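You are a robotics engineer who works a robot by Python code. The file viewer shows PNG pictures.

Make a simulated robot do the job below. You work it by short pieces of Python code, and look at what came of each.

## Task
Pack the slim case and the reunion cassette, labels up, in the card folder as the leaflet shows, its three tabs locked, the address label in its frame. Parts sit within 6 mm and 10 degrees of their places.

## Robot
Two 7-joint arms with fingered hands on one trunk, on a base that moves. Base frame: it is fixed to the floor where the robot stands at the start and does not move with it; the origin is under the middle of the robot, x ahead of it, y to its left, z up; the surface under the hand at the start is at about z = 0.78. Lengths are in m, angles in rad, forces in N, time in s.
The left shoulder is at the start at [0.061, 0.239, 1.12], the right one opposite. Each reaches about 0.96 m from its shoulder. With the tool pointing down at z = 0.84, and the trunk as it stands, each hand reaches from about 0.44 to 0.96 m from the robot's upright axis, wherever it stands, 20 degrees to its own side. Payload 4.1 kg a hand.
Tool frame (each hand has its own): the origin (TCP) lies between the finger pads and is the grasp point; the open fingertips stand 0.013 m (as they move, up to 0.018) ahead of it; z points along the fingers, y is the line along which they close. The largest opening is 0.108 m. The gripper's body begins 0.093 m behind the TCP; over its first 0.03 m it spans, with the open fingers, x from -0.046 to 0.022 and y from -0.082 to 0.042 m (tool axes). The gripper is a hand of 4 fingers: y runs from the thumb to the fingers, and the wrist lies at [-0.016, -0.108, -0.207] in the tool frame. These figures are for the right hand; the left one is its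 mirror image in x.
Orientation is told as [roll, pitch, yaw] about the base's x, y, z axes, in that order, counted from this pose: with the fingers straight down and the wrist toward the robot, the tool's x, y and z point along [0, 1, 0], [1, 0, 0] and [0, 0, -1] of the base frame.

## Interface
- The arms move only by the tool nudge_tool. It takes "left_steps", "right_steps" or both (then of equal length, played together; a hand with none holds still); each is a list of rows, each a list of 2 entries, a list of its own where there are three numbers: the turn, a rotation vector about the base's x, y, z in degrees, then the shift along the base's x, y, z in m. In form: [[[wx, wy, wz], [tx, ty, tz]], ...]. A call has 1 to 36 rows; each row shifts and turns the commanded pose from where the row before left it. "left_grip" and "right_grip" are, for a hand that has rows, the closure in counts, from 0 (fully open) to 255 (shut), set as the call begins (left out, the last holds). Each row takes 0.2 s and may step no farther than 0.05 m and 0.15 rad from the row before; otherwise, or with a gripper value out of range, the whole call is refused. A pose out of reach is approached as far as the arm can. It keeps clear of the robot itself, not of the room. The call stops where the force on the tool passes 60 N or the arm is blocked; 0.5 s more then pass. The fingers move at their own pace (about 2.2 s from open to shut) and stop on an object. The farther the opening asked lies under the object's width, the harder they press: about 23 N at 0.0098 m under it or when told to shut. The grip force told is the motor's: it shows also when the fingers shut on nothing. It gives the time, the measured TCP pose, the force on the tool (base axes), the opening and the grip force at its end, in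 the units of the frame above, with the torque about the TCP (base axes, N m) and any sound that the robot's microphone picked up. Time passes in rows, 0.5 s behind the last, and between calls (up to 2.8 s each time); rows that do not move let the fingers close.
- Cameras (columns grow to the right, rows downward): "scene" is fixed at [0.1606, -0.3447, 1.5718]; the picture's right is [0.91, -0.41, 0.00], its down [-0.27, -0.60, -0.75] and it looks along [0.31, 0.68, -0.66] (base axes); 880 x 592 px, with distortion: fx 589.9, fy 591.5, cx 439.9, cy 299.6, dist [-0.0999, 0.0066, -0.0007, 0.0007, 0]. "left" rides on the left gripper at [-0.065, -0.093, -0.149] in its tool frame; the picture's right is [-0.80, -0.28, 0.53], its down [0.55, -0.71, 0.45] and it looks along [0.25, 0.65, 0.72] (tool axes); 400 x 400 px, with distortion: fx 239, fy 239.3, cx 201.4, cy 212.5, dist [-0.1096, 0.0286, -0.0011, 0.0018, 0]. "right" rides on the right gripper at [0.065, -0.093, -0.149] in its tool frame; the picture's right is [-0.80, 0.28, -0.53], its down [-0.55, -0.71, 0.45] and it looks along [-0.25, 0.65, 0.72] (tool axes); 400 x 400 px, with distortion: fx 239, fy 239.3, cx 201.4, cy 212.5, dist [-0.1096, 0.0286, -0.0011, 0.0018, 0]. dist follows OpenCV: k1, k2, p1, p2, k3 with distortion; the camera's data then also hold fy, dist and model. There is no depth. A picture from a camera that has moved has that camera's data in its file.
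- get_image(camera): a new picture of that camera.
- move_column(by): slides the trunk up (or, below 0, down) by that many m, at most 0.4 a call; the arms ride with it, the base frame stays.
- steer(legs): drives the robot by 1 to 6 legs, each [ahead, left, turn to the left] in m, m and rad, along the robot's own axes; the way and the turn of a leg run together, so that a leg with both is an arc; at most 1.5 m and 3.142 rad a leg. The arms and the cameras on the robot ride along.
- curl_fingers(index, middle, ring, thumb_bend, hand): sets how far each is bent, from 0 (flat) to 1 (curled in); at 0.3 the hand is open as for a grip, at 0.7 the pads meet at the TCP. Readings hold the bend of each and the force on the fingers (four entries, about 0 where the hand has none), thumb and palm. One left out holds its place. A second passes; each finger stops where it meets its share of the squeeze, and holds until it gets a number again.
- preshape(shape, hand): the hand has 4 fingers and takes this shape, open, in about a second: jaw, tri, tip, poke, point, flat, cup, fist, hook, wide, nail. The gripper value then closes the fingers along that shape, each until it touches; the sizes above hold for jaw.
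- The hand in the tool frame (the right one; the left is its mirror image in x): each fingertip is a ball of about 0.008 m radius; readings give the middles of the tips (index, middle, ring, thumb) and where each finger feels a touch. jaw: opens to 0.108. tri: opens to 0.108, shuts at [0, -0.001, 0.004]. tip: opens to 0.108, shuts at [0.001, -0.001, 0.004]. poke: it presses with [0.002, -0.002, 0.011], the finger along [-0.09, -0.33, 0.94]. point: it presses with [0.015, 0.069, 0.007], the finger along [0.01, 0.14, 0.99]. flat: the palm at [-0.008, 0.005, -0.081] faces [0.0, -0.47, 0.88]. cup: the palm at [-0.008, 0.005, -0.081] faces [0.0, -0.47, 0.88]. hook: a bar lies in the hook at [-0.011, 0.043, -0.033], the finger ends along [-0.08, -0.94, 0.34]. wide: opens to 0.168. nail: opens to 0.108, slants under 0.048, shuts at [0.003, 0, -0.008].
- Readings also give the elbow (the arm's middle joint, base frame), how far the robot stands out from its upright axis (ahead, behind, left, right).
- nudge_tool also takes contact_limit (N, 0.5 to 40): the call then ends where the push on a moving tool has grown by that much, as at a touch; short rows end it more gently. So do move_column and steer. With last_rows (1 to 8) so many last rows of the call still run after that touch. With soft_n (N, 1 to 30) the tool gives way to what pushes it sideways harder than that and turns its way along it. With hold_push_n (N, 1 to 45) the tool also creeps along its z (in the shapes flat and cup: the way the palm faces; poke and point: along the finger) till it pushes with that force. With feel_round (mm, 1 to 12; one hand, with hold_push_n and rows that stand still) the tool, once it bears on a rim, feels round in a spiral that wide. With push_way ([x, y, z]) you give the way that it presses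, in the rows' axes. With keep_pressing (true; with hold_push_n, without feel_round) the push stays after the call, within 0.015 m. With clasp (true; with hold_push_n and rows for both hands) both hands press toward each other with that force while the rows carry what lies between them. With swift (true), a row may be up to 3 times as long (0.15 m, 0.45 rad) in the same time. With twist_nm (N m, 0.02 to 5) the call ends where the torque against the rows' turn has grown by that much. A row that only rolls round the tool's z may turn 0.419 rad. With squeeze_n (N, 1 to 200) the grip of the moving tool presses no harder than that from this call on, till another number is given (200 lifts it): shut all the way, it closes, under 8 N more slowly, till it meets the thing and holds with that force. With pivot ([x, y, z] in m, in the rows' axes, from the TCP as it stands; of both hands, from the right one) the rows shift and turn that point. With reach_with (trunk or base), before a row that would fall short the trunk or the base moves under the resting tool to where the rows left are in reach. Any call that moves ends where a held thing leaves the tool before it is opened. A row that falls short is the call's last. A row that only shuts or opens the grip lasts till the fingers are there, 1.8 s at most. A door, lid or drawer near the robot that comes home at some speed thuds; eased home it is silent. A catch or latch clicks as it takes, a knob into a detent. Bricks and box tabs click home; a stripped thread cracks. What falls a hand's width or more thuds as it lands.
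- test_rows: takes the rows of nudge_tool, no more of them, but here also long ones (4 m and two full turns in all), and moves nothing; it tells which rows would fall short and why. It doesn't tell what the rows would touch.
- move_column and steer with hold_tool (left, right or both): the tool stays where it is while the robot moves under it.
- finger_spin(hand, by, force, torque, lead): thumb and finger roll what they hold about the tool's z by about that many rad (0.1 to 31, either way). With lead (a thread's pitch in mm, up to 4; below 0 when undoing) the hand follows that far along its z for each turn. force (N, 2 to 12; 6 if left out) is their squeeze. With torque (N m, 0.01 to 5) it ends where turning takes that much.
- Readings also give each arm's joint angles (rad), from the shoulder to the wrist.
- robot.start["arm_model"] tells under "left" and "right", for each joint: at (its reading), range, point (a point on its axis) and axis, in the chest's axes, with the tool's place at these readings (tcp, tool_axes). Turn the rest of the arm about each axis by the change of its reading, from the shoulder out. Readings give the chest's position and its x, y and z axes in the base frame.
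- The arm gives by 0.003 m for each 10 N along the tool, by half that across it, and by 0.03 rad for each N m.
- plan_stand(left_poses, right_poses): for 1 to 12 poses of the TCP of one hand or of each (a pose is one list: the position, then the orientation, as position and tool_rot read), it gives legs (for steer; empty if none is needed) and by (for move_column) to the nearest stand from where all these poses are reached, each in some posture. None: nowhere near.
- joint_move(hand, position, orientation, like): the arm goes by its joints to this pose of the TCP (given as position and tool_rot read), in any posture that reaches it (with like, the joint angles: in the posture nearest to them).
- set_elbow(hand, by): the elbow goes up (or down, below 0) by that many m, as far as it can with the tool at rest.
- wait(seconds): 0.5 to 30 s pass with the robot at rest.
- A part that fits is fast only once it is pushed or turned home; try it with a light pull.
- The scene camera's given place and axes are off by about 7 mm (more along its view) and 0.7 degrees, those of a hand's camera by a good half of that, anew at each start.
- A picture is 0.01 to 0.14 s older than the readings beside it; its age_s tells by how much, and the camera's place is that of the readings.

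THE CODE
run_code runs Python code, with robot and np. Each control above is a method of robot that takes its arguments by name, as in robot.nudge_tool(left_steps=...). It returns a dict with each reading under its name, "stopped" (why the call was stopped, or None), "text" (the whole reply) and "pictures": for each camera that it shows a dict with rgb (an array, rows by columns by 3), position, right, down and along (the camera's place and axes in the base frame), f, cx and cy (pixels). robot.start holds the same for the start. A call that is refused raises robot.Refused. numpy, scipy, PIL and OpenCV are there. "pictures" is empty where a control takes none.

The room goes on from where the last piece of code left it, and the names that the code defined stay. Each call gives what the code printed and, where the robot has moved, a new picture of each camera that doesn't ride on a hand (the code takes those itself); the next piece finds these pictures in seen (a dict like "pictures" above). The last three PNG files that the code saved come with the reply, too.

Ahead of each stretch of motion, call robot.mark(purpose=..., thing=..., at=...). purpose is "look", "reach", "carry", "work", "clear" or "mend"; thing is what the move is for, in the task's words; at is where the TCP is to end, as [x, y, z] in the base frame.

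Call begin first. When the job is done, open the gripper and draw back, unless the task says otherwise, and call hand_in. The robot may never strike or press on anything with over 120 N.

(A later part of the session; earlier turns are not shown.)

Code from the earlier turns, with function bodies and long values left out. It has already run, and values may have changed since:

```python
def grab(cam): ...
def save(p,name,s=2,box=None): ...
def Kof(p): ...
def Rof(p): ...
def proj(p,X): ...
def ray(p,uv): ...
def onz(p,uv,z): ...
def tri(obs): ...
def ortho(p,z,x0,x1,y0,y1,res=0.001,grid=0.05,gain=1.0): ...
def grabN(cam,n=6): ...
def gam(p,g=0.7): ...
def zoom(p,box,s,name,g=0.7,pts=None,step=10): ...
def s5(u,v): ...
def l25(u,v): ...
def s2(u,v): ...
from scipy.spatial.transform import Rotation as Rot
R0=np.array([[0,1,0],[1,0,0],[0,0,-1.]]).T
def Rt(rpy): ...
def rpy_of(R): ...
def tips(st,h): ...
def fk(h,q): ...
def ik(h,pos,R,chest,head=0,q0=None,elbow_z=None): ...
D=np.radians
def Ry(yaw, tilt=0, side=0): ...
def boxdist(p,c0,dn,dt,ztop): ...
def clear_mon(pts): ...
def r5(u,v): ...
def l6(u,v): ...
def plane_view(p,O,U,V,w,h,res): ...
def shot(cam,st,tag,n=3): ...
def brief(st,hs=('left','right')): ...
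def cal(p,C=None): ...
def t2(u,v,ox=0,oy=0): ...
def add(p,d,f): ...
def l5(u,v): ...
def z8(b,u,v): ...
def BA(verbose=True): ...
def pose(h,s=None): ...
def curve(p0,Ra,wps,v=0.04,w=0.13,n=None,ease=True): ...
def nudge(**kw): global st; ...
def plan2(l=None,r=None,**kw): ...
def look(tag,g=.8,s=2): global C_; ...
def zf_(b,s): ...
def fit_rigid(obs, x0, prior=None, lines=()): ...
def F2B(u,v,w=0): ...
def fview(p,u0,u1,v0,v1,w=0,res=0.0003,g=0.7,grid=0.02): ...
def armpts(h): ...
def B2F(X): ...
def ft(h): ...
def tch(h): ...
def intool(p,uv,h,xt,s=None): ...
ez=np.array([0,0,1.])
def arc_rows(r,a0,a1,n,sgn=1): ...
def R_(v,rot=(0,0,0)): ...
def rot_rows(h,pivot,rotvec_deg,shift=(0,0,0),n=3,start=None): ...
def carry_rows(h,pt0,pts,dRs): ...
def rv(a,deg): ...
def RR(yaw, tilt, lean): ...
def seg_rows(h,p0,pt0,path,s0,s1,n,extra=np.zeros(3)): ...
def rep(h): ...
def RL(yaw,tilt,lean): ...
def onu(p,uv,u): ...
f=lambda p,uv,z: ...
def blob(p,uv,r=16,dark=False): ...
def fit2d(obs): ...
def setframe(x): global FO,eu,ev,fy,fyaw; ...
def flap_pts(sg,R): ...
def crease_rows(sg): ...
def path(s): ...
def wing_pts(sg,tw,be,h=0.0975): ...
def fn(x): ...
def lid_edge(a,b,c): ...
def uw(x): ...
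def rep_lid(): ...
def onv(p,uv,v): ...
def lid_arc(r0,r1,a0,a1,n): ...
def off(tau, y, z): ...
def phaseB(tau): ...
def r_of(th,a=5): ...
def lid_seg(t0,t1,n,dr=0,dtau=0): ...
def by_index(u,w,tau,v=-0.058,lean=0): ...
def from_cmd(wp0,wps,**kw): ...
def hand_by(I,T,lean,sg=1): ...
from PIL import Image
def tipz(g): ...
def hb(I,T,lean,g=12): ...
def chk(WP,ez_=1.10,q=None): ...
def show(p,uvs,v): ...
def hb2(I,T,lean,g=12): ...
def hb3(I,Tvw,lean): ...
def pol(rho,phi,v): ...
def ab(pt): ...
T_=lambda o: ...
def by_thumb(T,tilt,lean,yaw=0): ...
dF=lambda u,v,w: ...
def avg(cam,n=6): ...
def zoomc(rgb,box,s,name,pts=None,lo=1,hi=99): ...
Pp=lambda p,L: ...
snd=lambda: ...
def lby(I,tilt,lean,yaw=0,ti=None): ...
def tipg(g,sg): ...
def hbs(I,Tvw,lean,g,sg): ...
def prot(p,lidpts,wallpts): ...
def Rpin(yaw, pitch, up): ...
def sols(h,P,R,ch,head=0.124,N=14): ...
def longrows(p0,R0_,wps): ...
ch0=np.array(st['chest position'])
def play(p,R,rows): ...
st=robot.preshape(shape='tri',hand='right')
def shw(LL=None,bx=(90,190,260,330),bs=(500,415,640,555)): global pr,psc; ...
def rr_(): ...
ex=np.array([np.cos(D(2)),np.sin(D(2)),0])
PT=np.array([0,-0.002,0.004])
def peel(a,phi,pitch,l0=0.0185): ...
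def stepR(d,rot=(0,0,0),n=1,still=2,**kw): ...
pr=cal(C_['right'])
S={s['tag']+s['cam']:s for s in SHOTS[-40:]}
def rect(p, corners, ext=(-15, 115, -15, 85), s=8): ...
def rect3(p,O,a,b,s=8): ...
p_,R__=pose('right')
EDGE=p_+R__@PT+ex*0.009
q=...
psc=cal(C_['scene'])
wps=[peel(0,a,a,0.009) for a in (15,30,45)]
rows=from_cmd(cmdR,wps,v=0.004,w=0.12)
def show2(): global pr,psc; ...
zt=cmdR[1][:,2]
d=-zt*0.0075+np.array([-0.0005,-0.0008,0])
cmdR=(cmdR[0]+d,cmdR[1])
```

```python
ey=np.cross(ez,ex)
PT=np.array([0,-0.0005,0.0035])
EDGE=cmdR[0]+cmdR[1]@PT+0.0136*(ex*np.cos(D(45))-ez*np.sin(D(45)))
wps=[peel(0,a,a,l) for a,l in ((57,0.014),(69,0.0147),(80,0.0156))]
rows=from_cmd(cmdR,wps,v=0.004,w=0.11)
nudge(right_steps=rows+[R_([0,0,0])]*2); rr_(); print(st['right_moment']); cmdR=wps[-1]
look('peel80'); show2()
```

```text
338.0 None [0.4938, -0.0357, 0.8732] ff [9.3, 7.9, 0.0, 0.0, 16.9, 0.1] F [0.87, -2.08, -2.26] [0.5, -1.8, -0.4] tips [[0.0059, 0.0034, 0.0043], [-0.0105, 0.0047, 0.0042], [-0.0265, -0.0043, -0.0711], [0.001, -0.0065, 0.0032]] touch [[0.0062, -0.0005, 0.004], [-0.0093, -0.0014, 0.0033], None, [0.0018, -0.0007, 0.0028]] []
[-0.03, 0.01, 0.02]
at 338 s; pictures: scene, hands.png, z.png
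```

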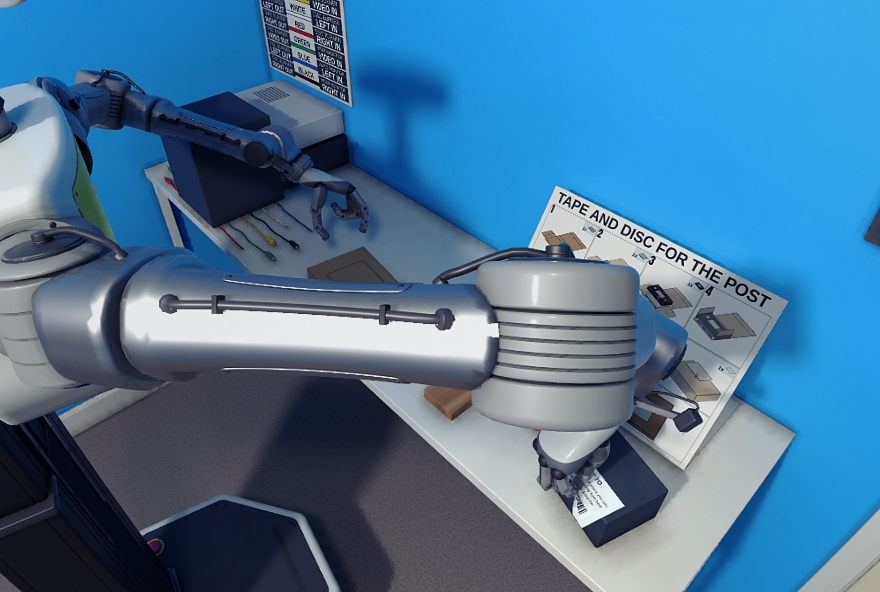

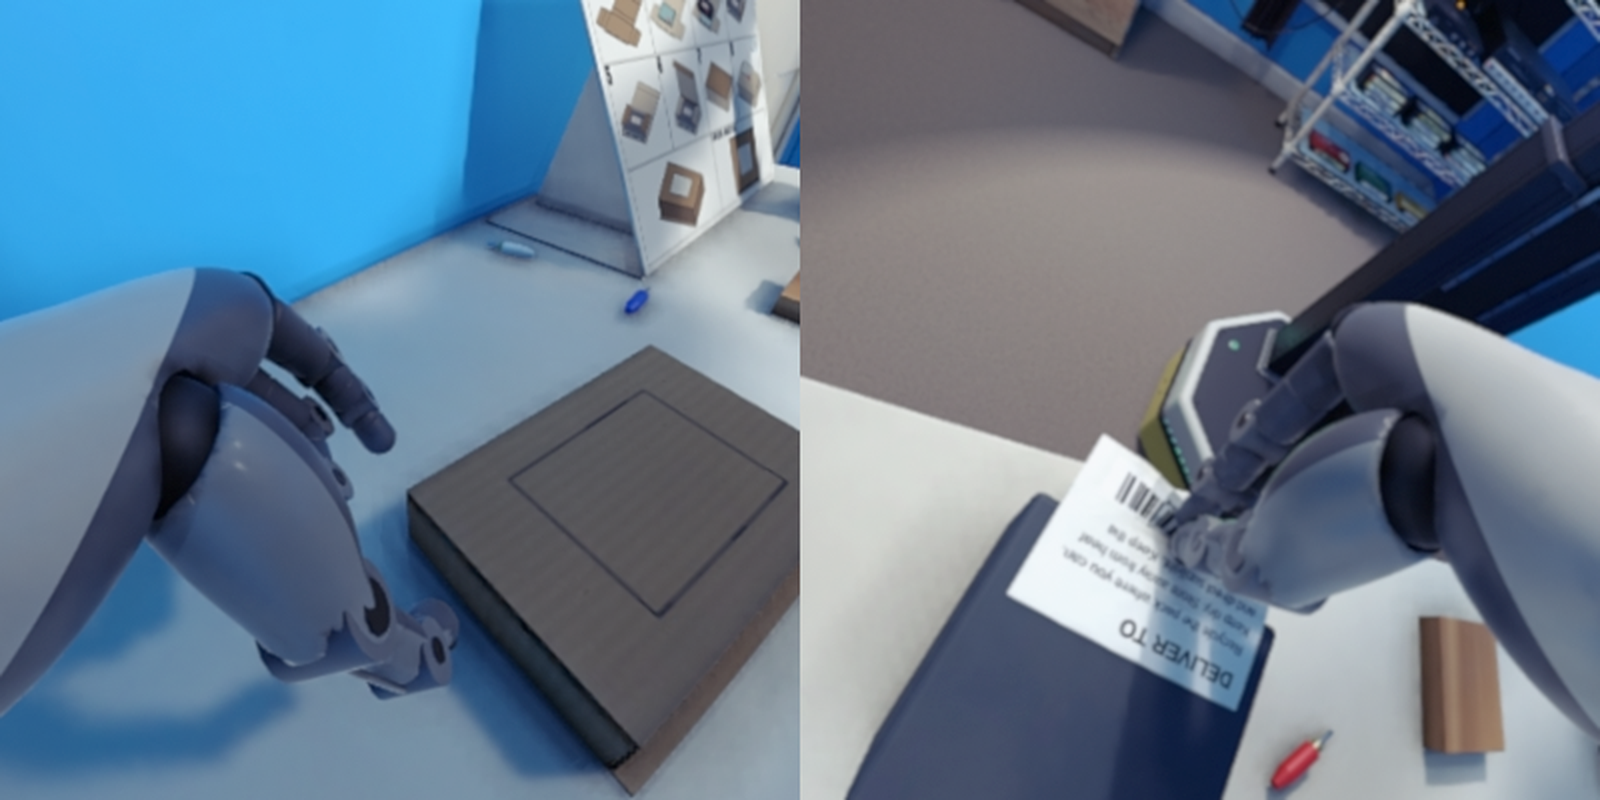

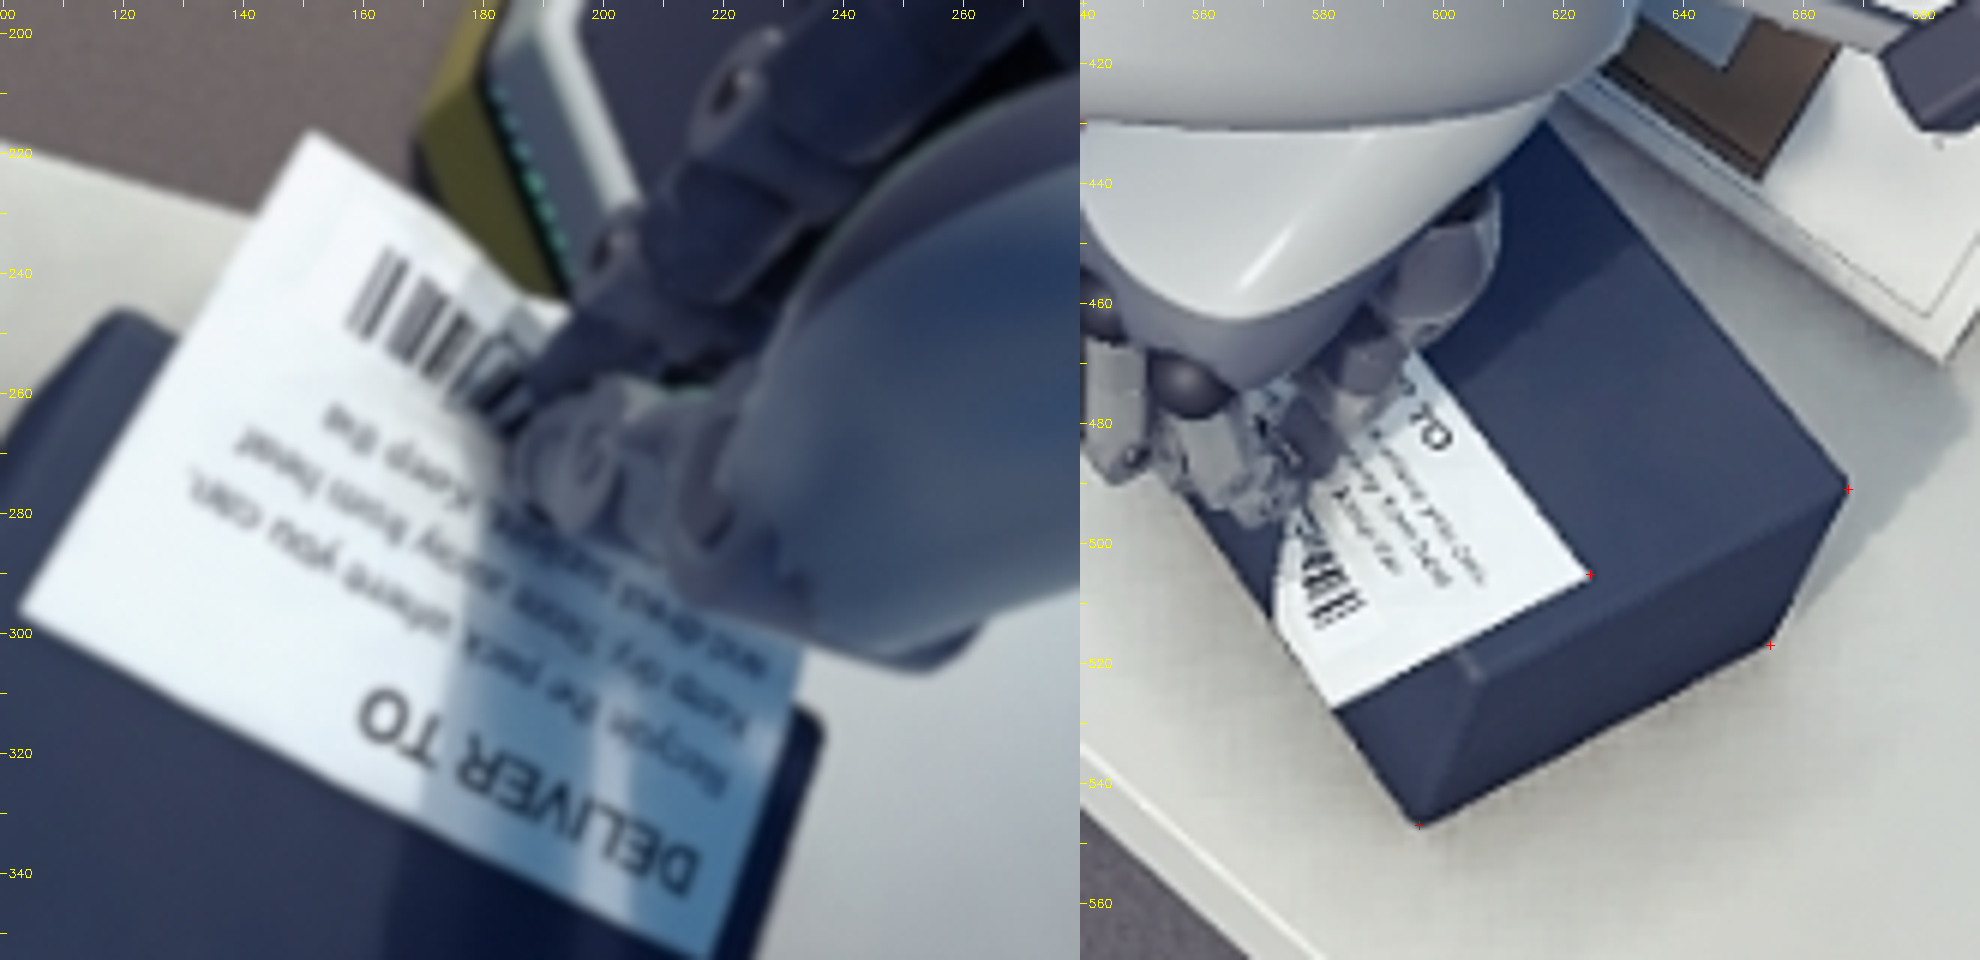

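```python
stepR((0,-0.6,2.5),still=3)
if st['right_mean force'][2]<-3: stepR((0,0,2.0),still=3)
look('peel80b'); show2()
```

```text
339.3 None [0.4941, -0.035, 0.8744] ff [15.7, 5.3, 0.0, 0.0, 19.0, 0.0] F [-0.77, 1.98, -7.38] [0.2, 2.4, -6.9] tips [[0.013, 0.0031, 0.0045], [-0.0102, 0.0043, 0.0039], [-0.0265, -0.0043, -0.0711], [0.0011, -0.0089, 0.0026]] touch [[0.0129, -0.0012, 0.0044], [-0.0102, -0.0019, 0.0038], None, [0.0011, -0.0013, 0.0027]] []
   M [0.05, 0.04, -0.12]
340.6 None [0.4958, -0.0358, 0.8754] ff [10.5, 6.5, 0.1, 0.1, 16.1, 0.1] F [1.0, -0.92, -10.62] [1.1, -1.1, -10.8] tips [[0.0099, 0.0034, 0.0036], [-0.0102, 0.0043, 0.0039], [-0.0265, -0.0043, -0.0711], [-0.0001, -0.0073, 0.0032]] touch [[0.0103, -0.0016, 0.0047], [-0.0094, -0.0014, 0.005], None, [0.0013, -0.0013, 0.0028]] []
   M [0.0, 0.02, -0.01]
at 341 s; pictures: scene, hands.png, z.png
```

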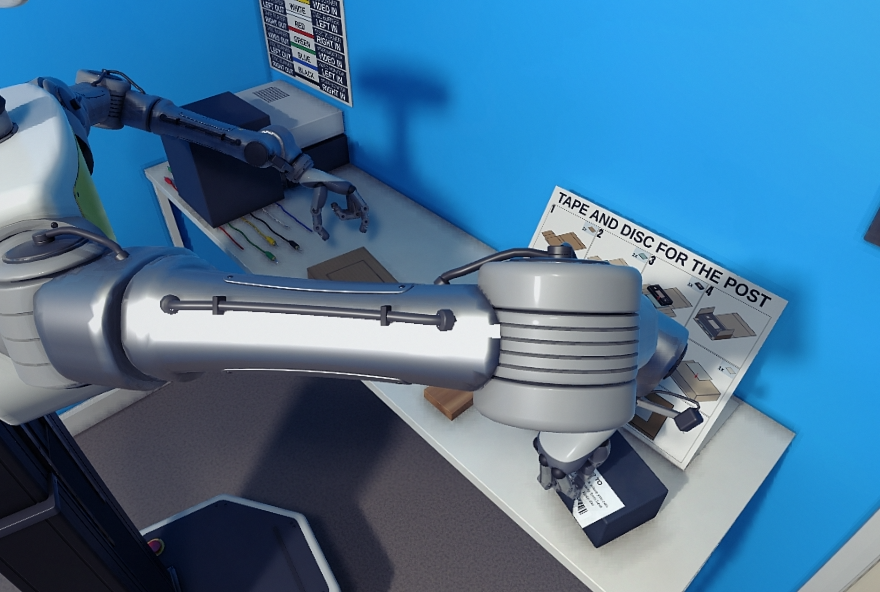

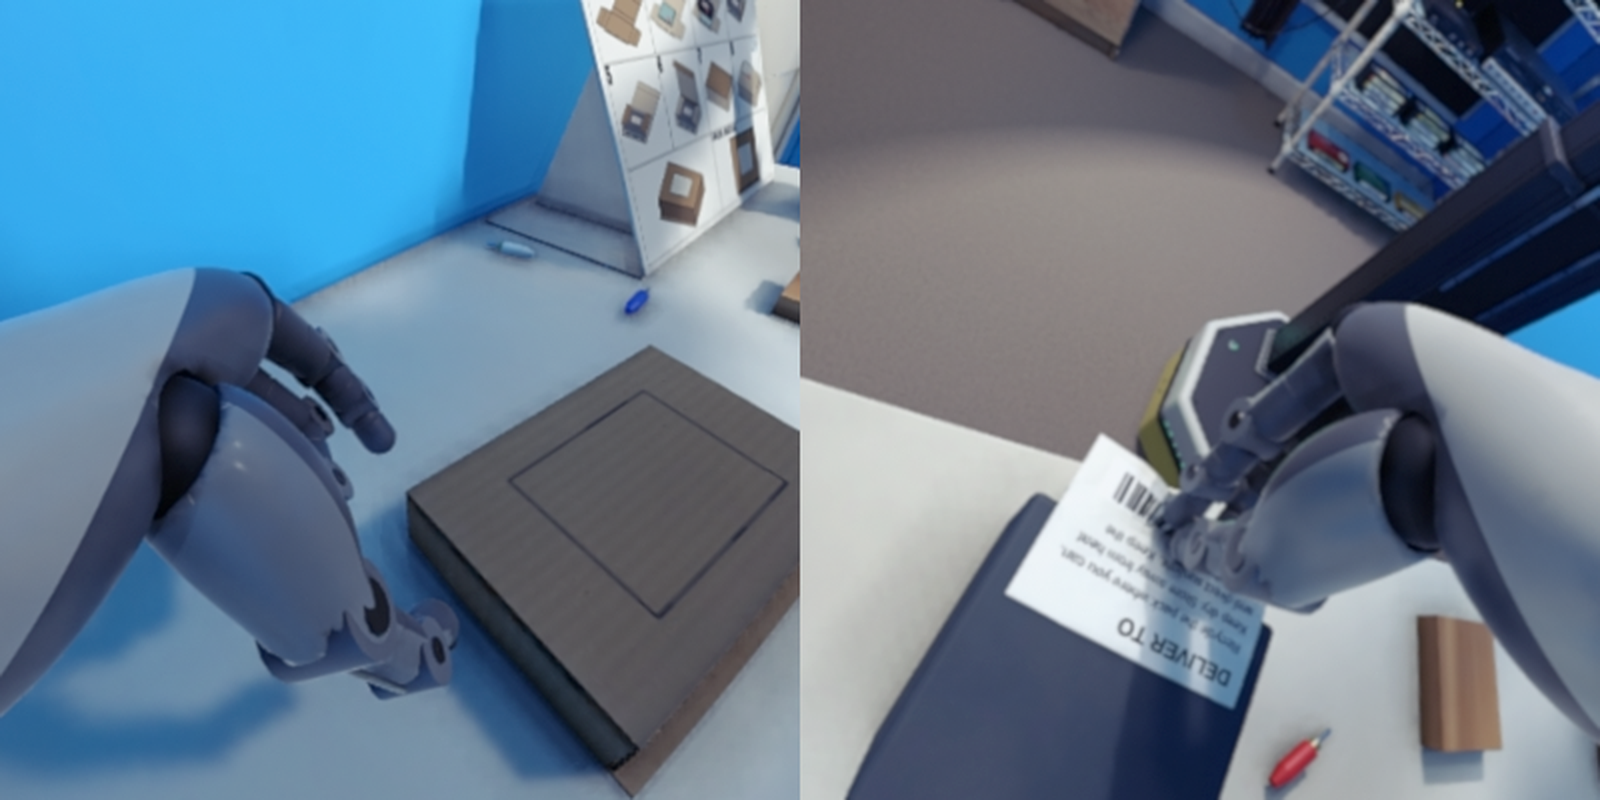

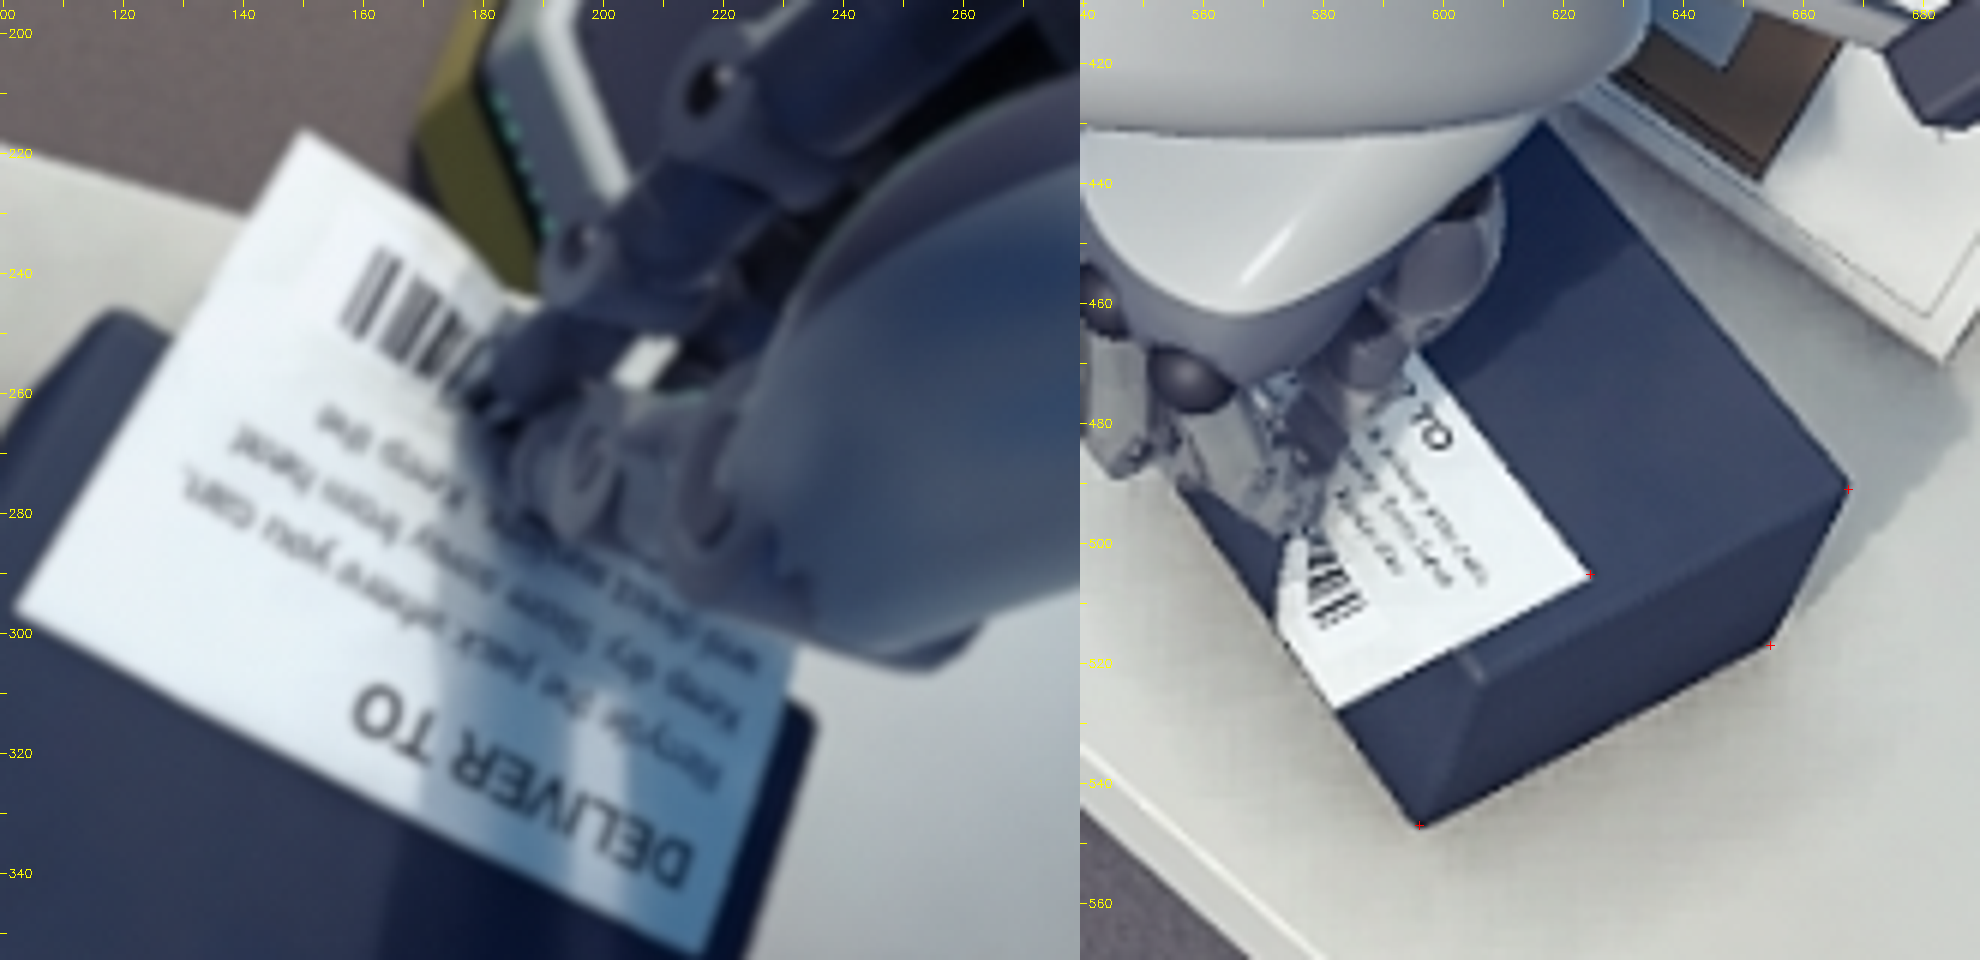

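```python
stepR((0,0,-5.0),still=2)
cmdR=(cmdR[0]+np.array([0,-0.0006,-0.0005]),cmdR[1])
def eul(R):  # inverse of Rt
    return Rot.from_matrix(R@R0.T).as_euler('xyz').tolist()
print(eul(pose('right')[1]),st['right_tool_rot'])
PKL=np.array([-0.002,-0.002,0.011]); FDL=np.array([0.09,-0.33,0.94])
for yaw,tilt in [(-45,-35),(-60,-45),(-40,-50)]:
    Rl=Ry(yaw,tilt); Pl=np.array([0.578,-0.015,0.853])-Rl@PKL
    print(yaw,tilt,'finger',(Rl@FDL).round(2),'wrist',(Pl+Rl@[0.016,-0.108,-0.207]).round(3))
    rp=[list(peel(0,a,a,0.014)[0])+eul(peel(0,a,a,0.014)[1]) for a in (5,40,80)]
    r=robot.plan_stand(left_poses=[list(Pl)+eul(Rl),list(Pl+[0,0,0.06])+eul(Rl)],right_poses=rp); print('  ',r['text'] if r else r)
```

```text
341.7 None [0.4944, -0.0363, 0.8736] ff [11.6, 6.4, 0.1, 0.0, 18.6, 0.0] F [0.13, -0.82, -0.68] [1.0, -1.0, 0.3] tips [[0.0094, 0.0034, 0.0043], [-0.0102, 0.0043, 0.0039], [-0.0265, -0.0043, -0.0711], [-0.0001, -0.0073, 0.0032]] touch [[0.0105, -0.0016, 0.0038], [-0.01, -0.0012, 0.0025], None, [0.0012, -0.002, 0.003]] []
   M [-0.04, -0.02, -0.05]
[-0.0029999999999998916, 0.17200000000000015, -3.1099999999999994] [-0.003, 0.172, -3.11]
-45 -35 finger [ 0.25 -0.13 -0.96] wrist [0.441 0.148 0.971]
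   legs: [[0.15, -0.075, 0.0]]
by: 0.0
-60 -45 finger [ 0.29 -0.33 -0.9 ] wrist [0.479 0.192 0.932]
   legs: [[0.15, -0.075, 0.0]]
by: 0.0
-40 -50 finger [ 0.45 -0.26 -0.86] wrist [0.409 0.15  0.912]
   legs: [[0.0, -0.15, 0.0]]
by: -0.1
at 342 s; pictures: scene
```

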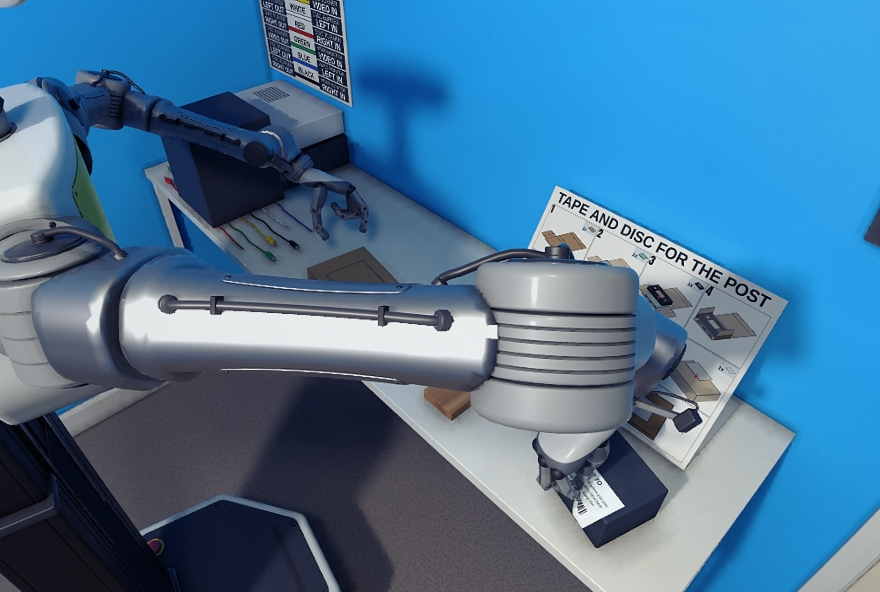

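```python
robot.mark(purpose='mend',thing='address label',at=[0.497,-0.035,0.8535])
EDGE=np.array([0.498,-0.035,0.8545]); PT=np.array([0,-0.001,0.0045])
wps=[peel(0,55,55,0.013),peel(0,28,26,0.011),peel(0,8,5,0.007),peel(0,0,0,-0.0035)]
print([w[0].round(4) for w in wps])
rows=from_cmd(cmdR,wps,v=0.005,w=0.135)
nudge(right_steps=rows,right_grip=232,contact_limit=5); rr_(); cmdR=wps[-1]
look('deep'); shw()
```

```text
[array([ 0.4871, -0.0354,  0.8683]), array([ 0.4838, -0.0355,  0.8607]), array([ 0.4865, -0.0354,  0.8549]), array([ 0.497 , -0.035 ,  0.8535])]
344.9 None [0.4954, -0.0368, 0.8537] ff [2.3, 0.1, 0.0, 0.1, 0.0, 0.1] F None [-1.7, 0.0, -1.0] tips [[0.009, 0.0123, 0.0046], [-0.0091, 0.0131, 0.0039], [-0.0268, -0.0077, -0.0601], [0.0006, -0.0137, 0.0019]] touch [[0.0076, 0.0139, 0.0129], None, None, None] []
at 345 s; pictures: scene, hands.png, z.png
```

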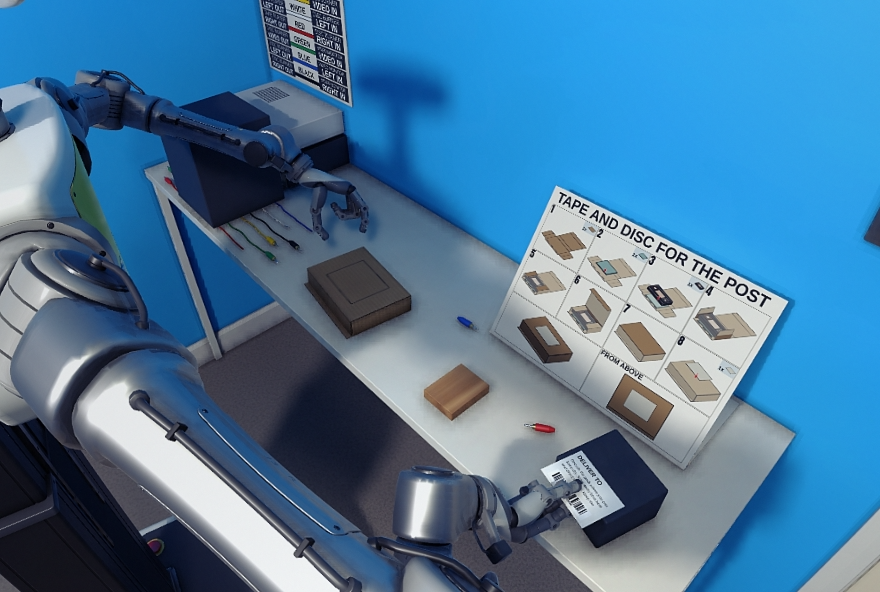

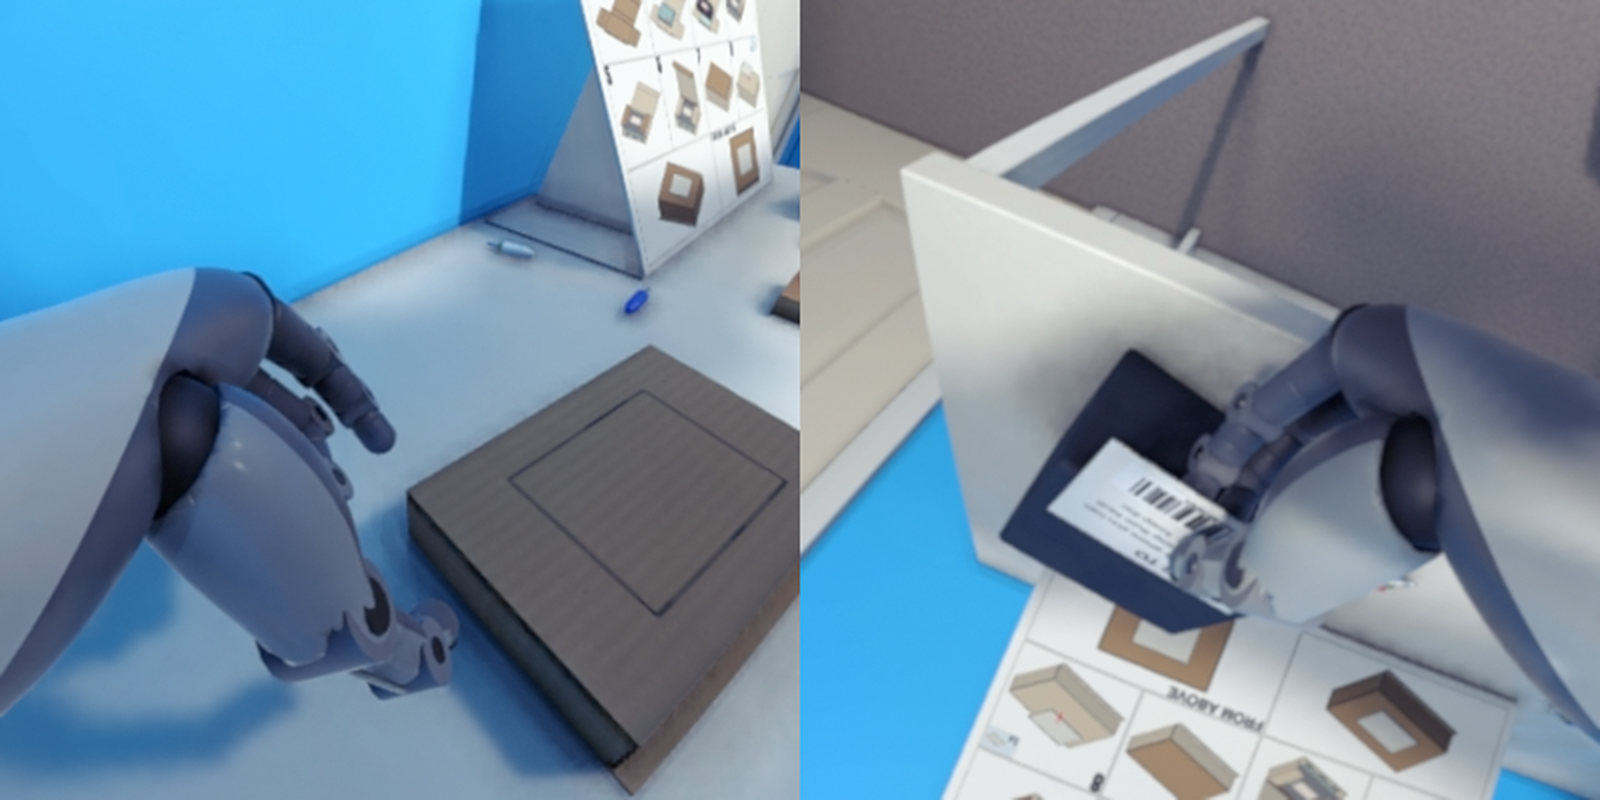

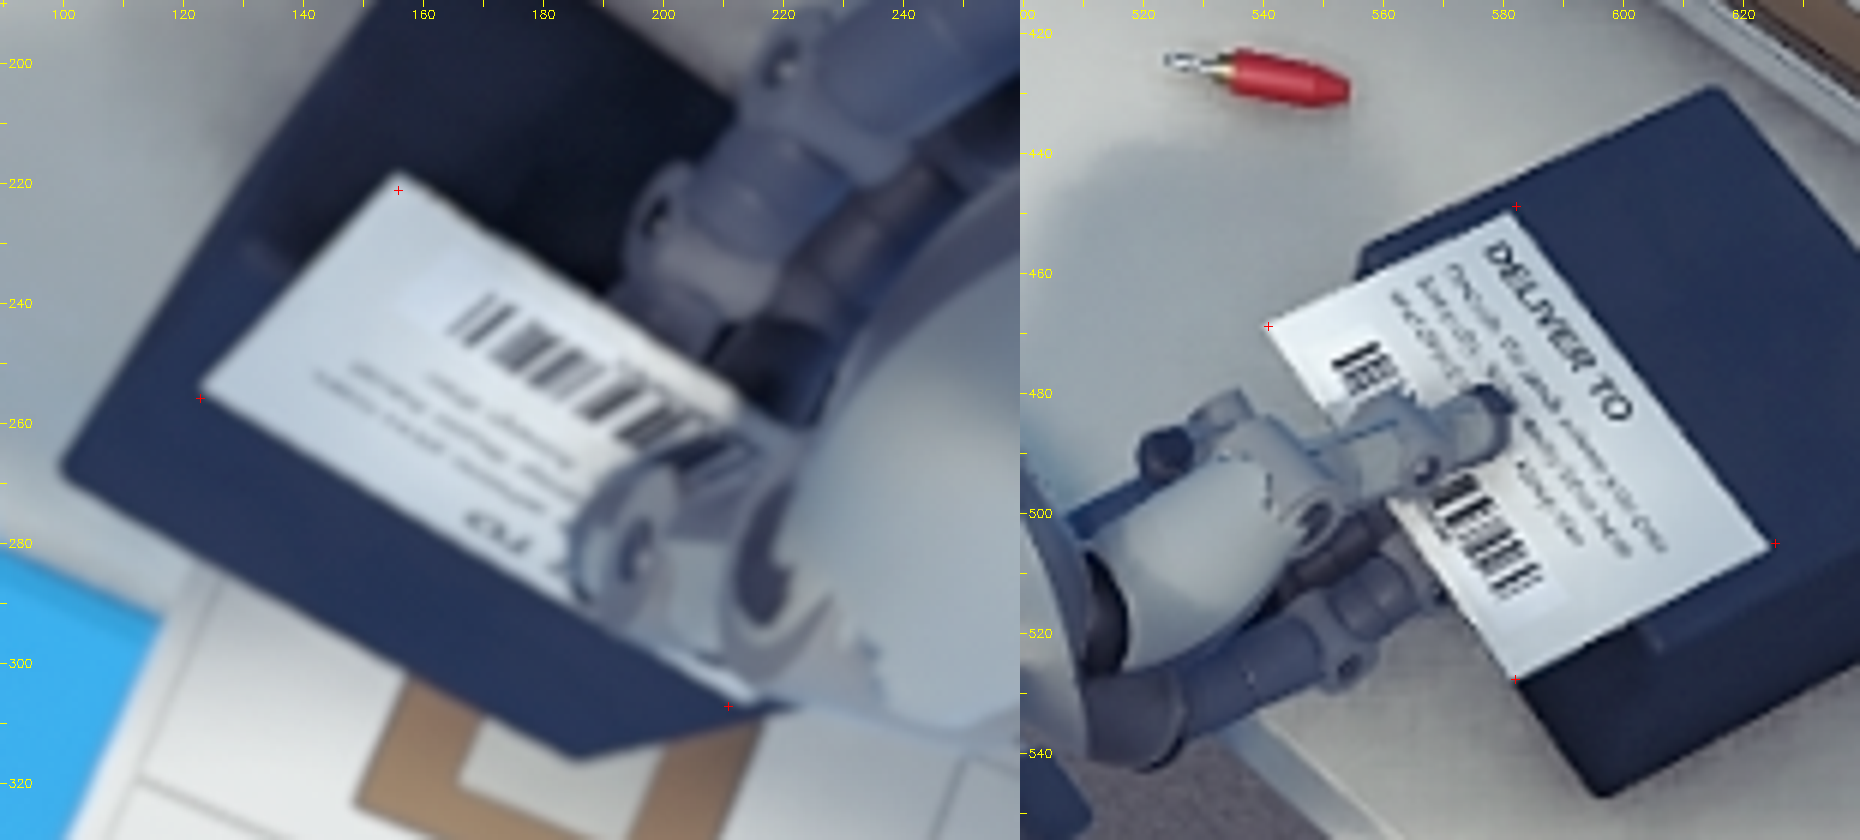

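```python
nudge(right_steps=[R_([-0.0008,0,-0.0005])]+[R_([0,0,0])]*4,right_grip=255,squeeze_n=20); rr_()
robot.mark(purpose='work',thing='address label',at=[0.48,-0.035,0.86])
stepR((-4.0,0,2.0),still=3)
look('deep2'); shw()
```

```text
347.0 None [0.4956, -0.0347, 0.8544] ff [7.4, 10.3, 0.0, 0.1, 18.6, 0.0] F [-3.38, 1.31, 1.44] [-3.3, 1.1, 1.1] tips [[0.0091, 0.0059, 0.0045], [-0.0072, 0.006, 0.0028], [-0.0263, -0.0054, -0.0712], [0.001, -0.0081, 0.0033]] touch [[0.0082, 0.0019, 0.0053], [-0.0063, 0.0024, 0.0051], None, [0.0008, -0.0019, 0.004]] []
348.3 None [0.4913, -0.0374, 0.8539] ff [1.3, 4.7, 0.0, 0.0, 3.1, 0.1] F [-1.7, 1.07, -0.83] [-2.2, -0.4, -1.0] tips [[0.0088, 0.0066, 0.0044], [-0.0101, 0.0057, 0.0031], [-0.027, -0.0073, -0.065], [0.0011, -0.0064, 0.0033]] touch [[0.0086, 0.0024, 0.007], [-0.0098, 0.0021, 0.0054], None, [0.0009, -0.0003, 0.0055]] []
   M [-0.03, 0.04, 0.01]
at 348 s; pictures: scene, hands.png, z.png
```

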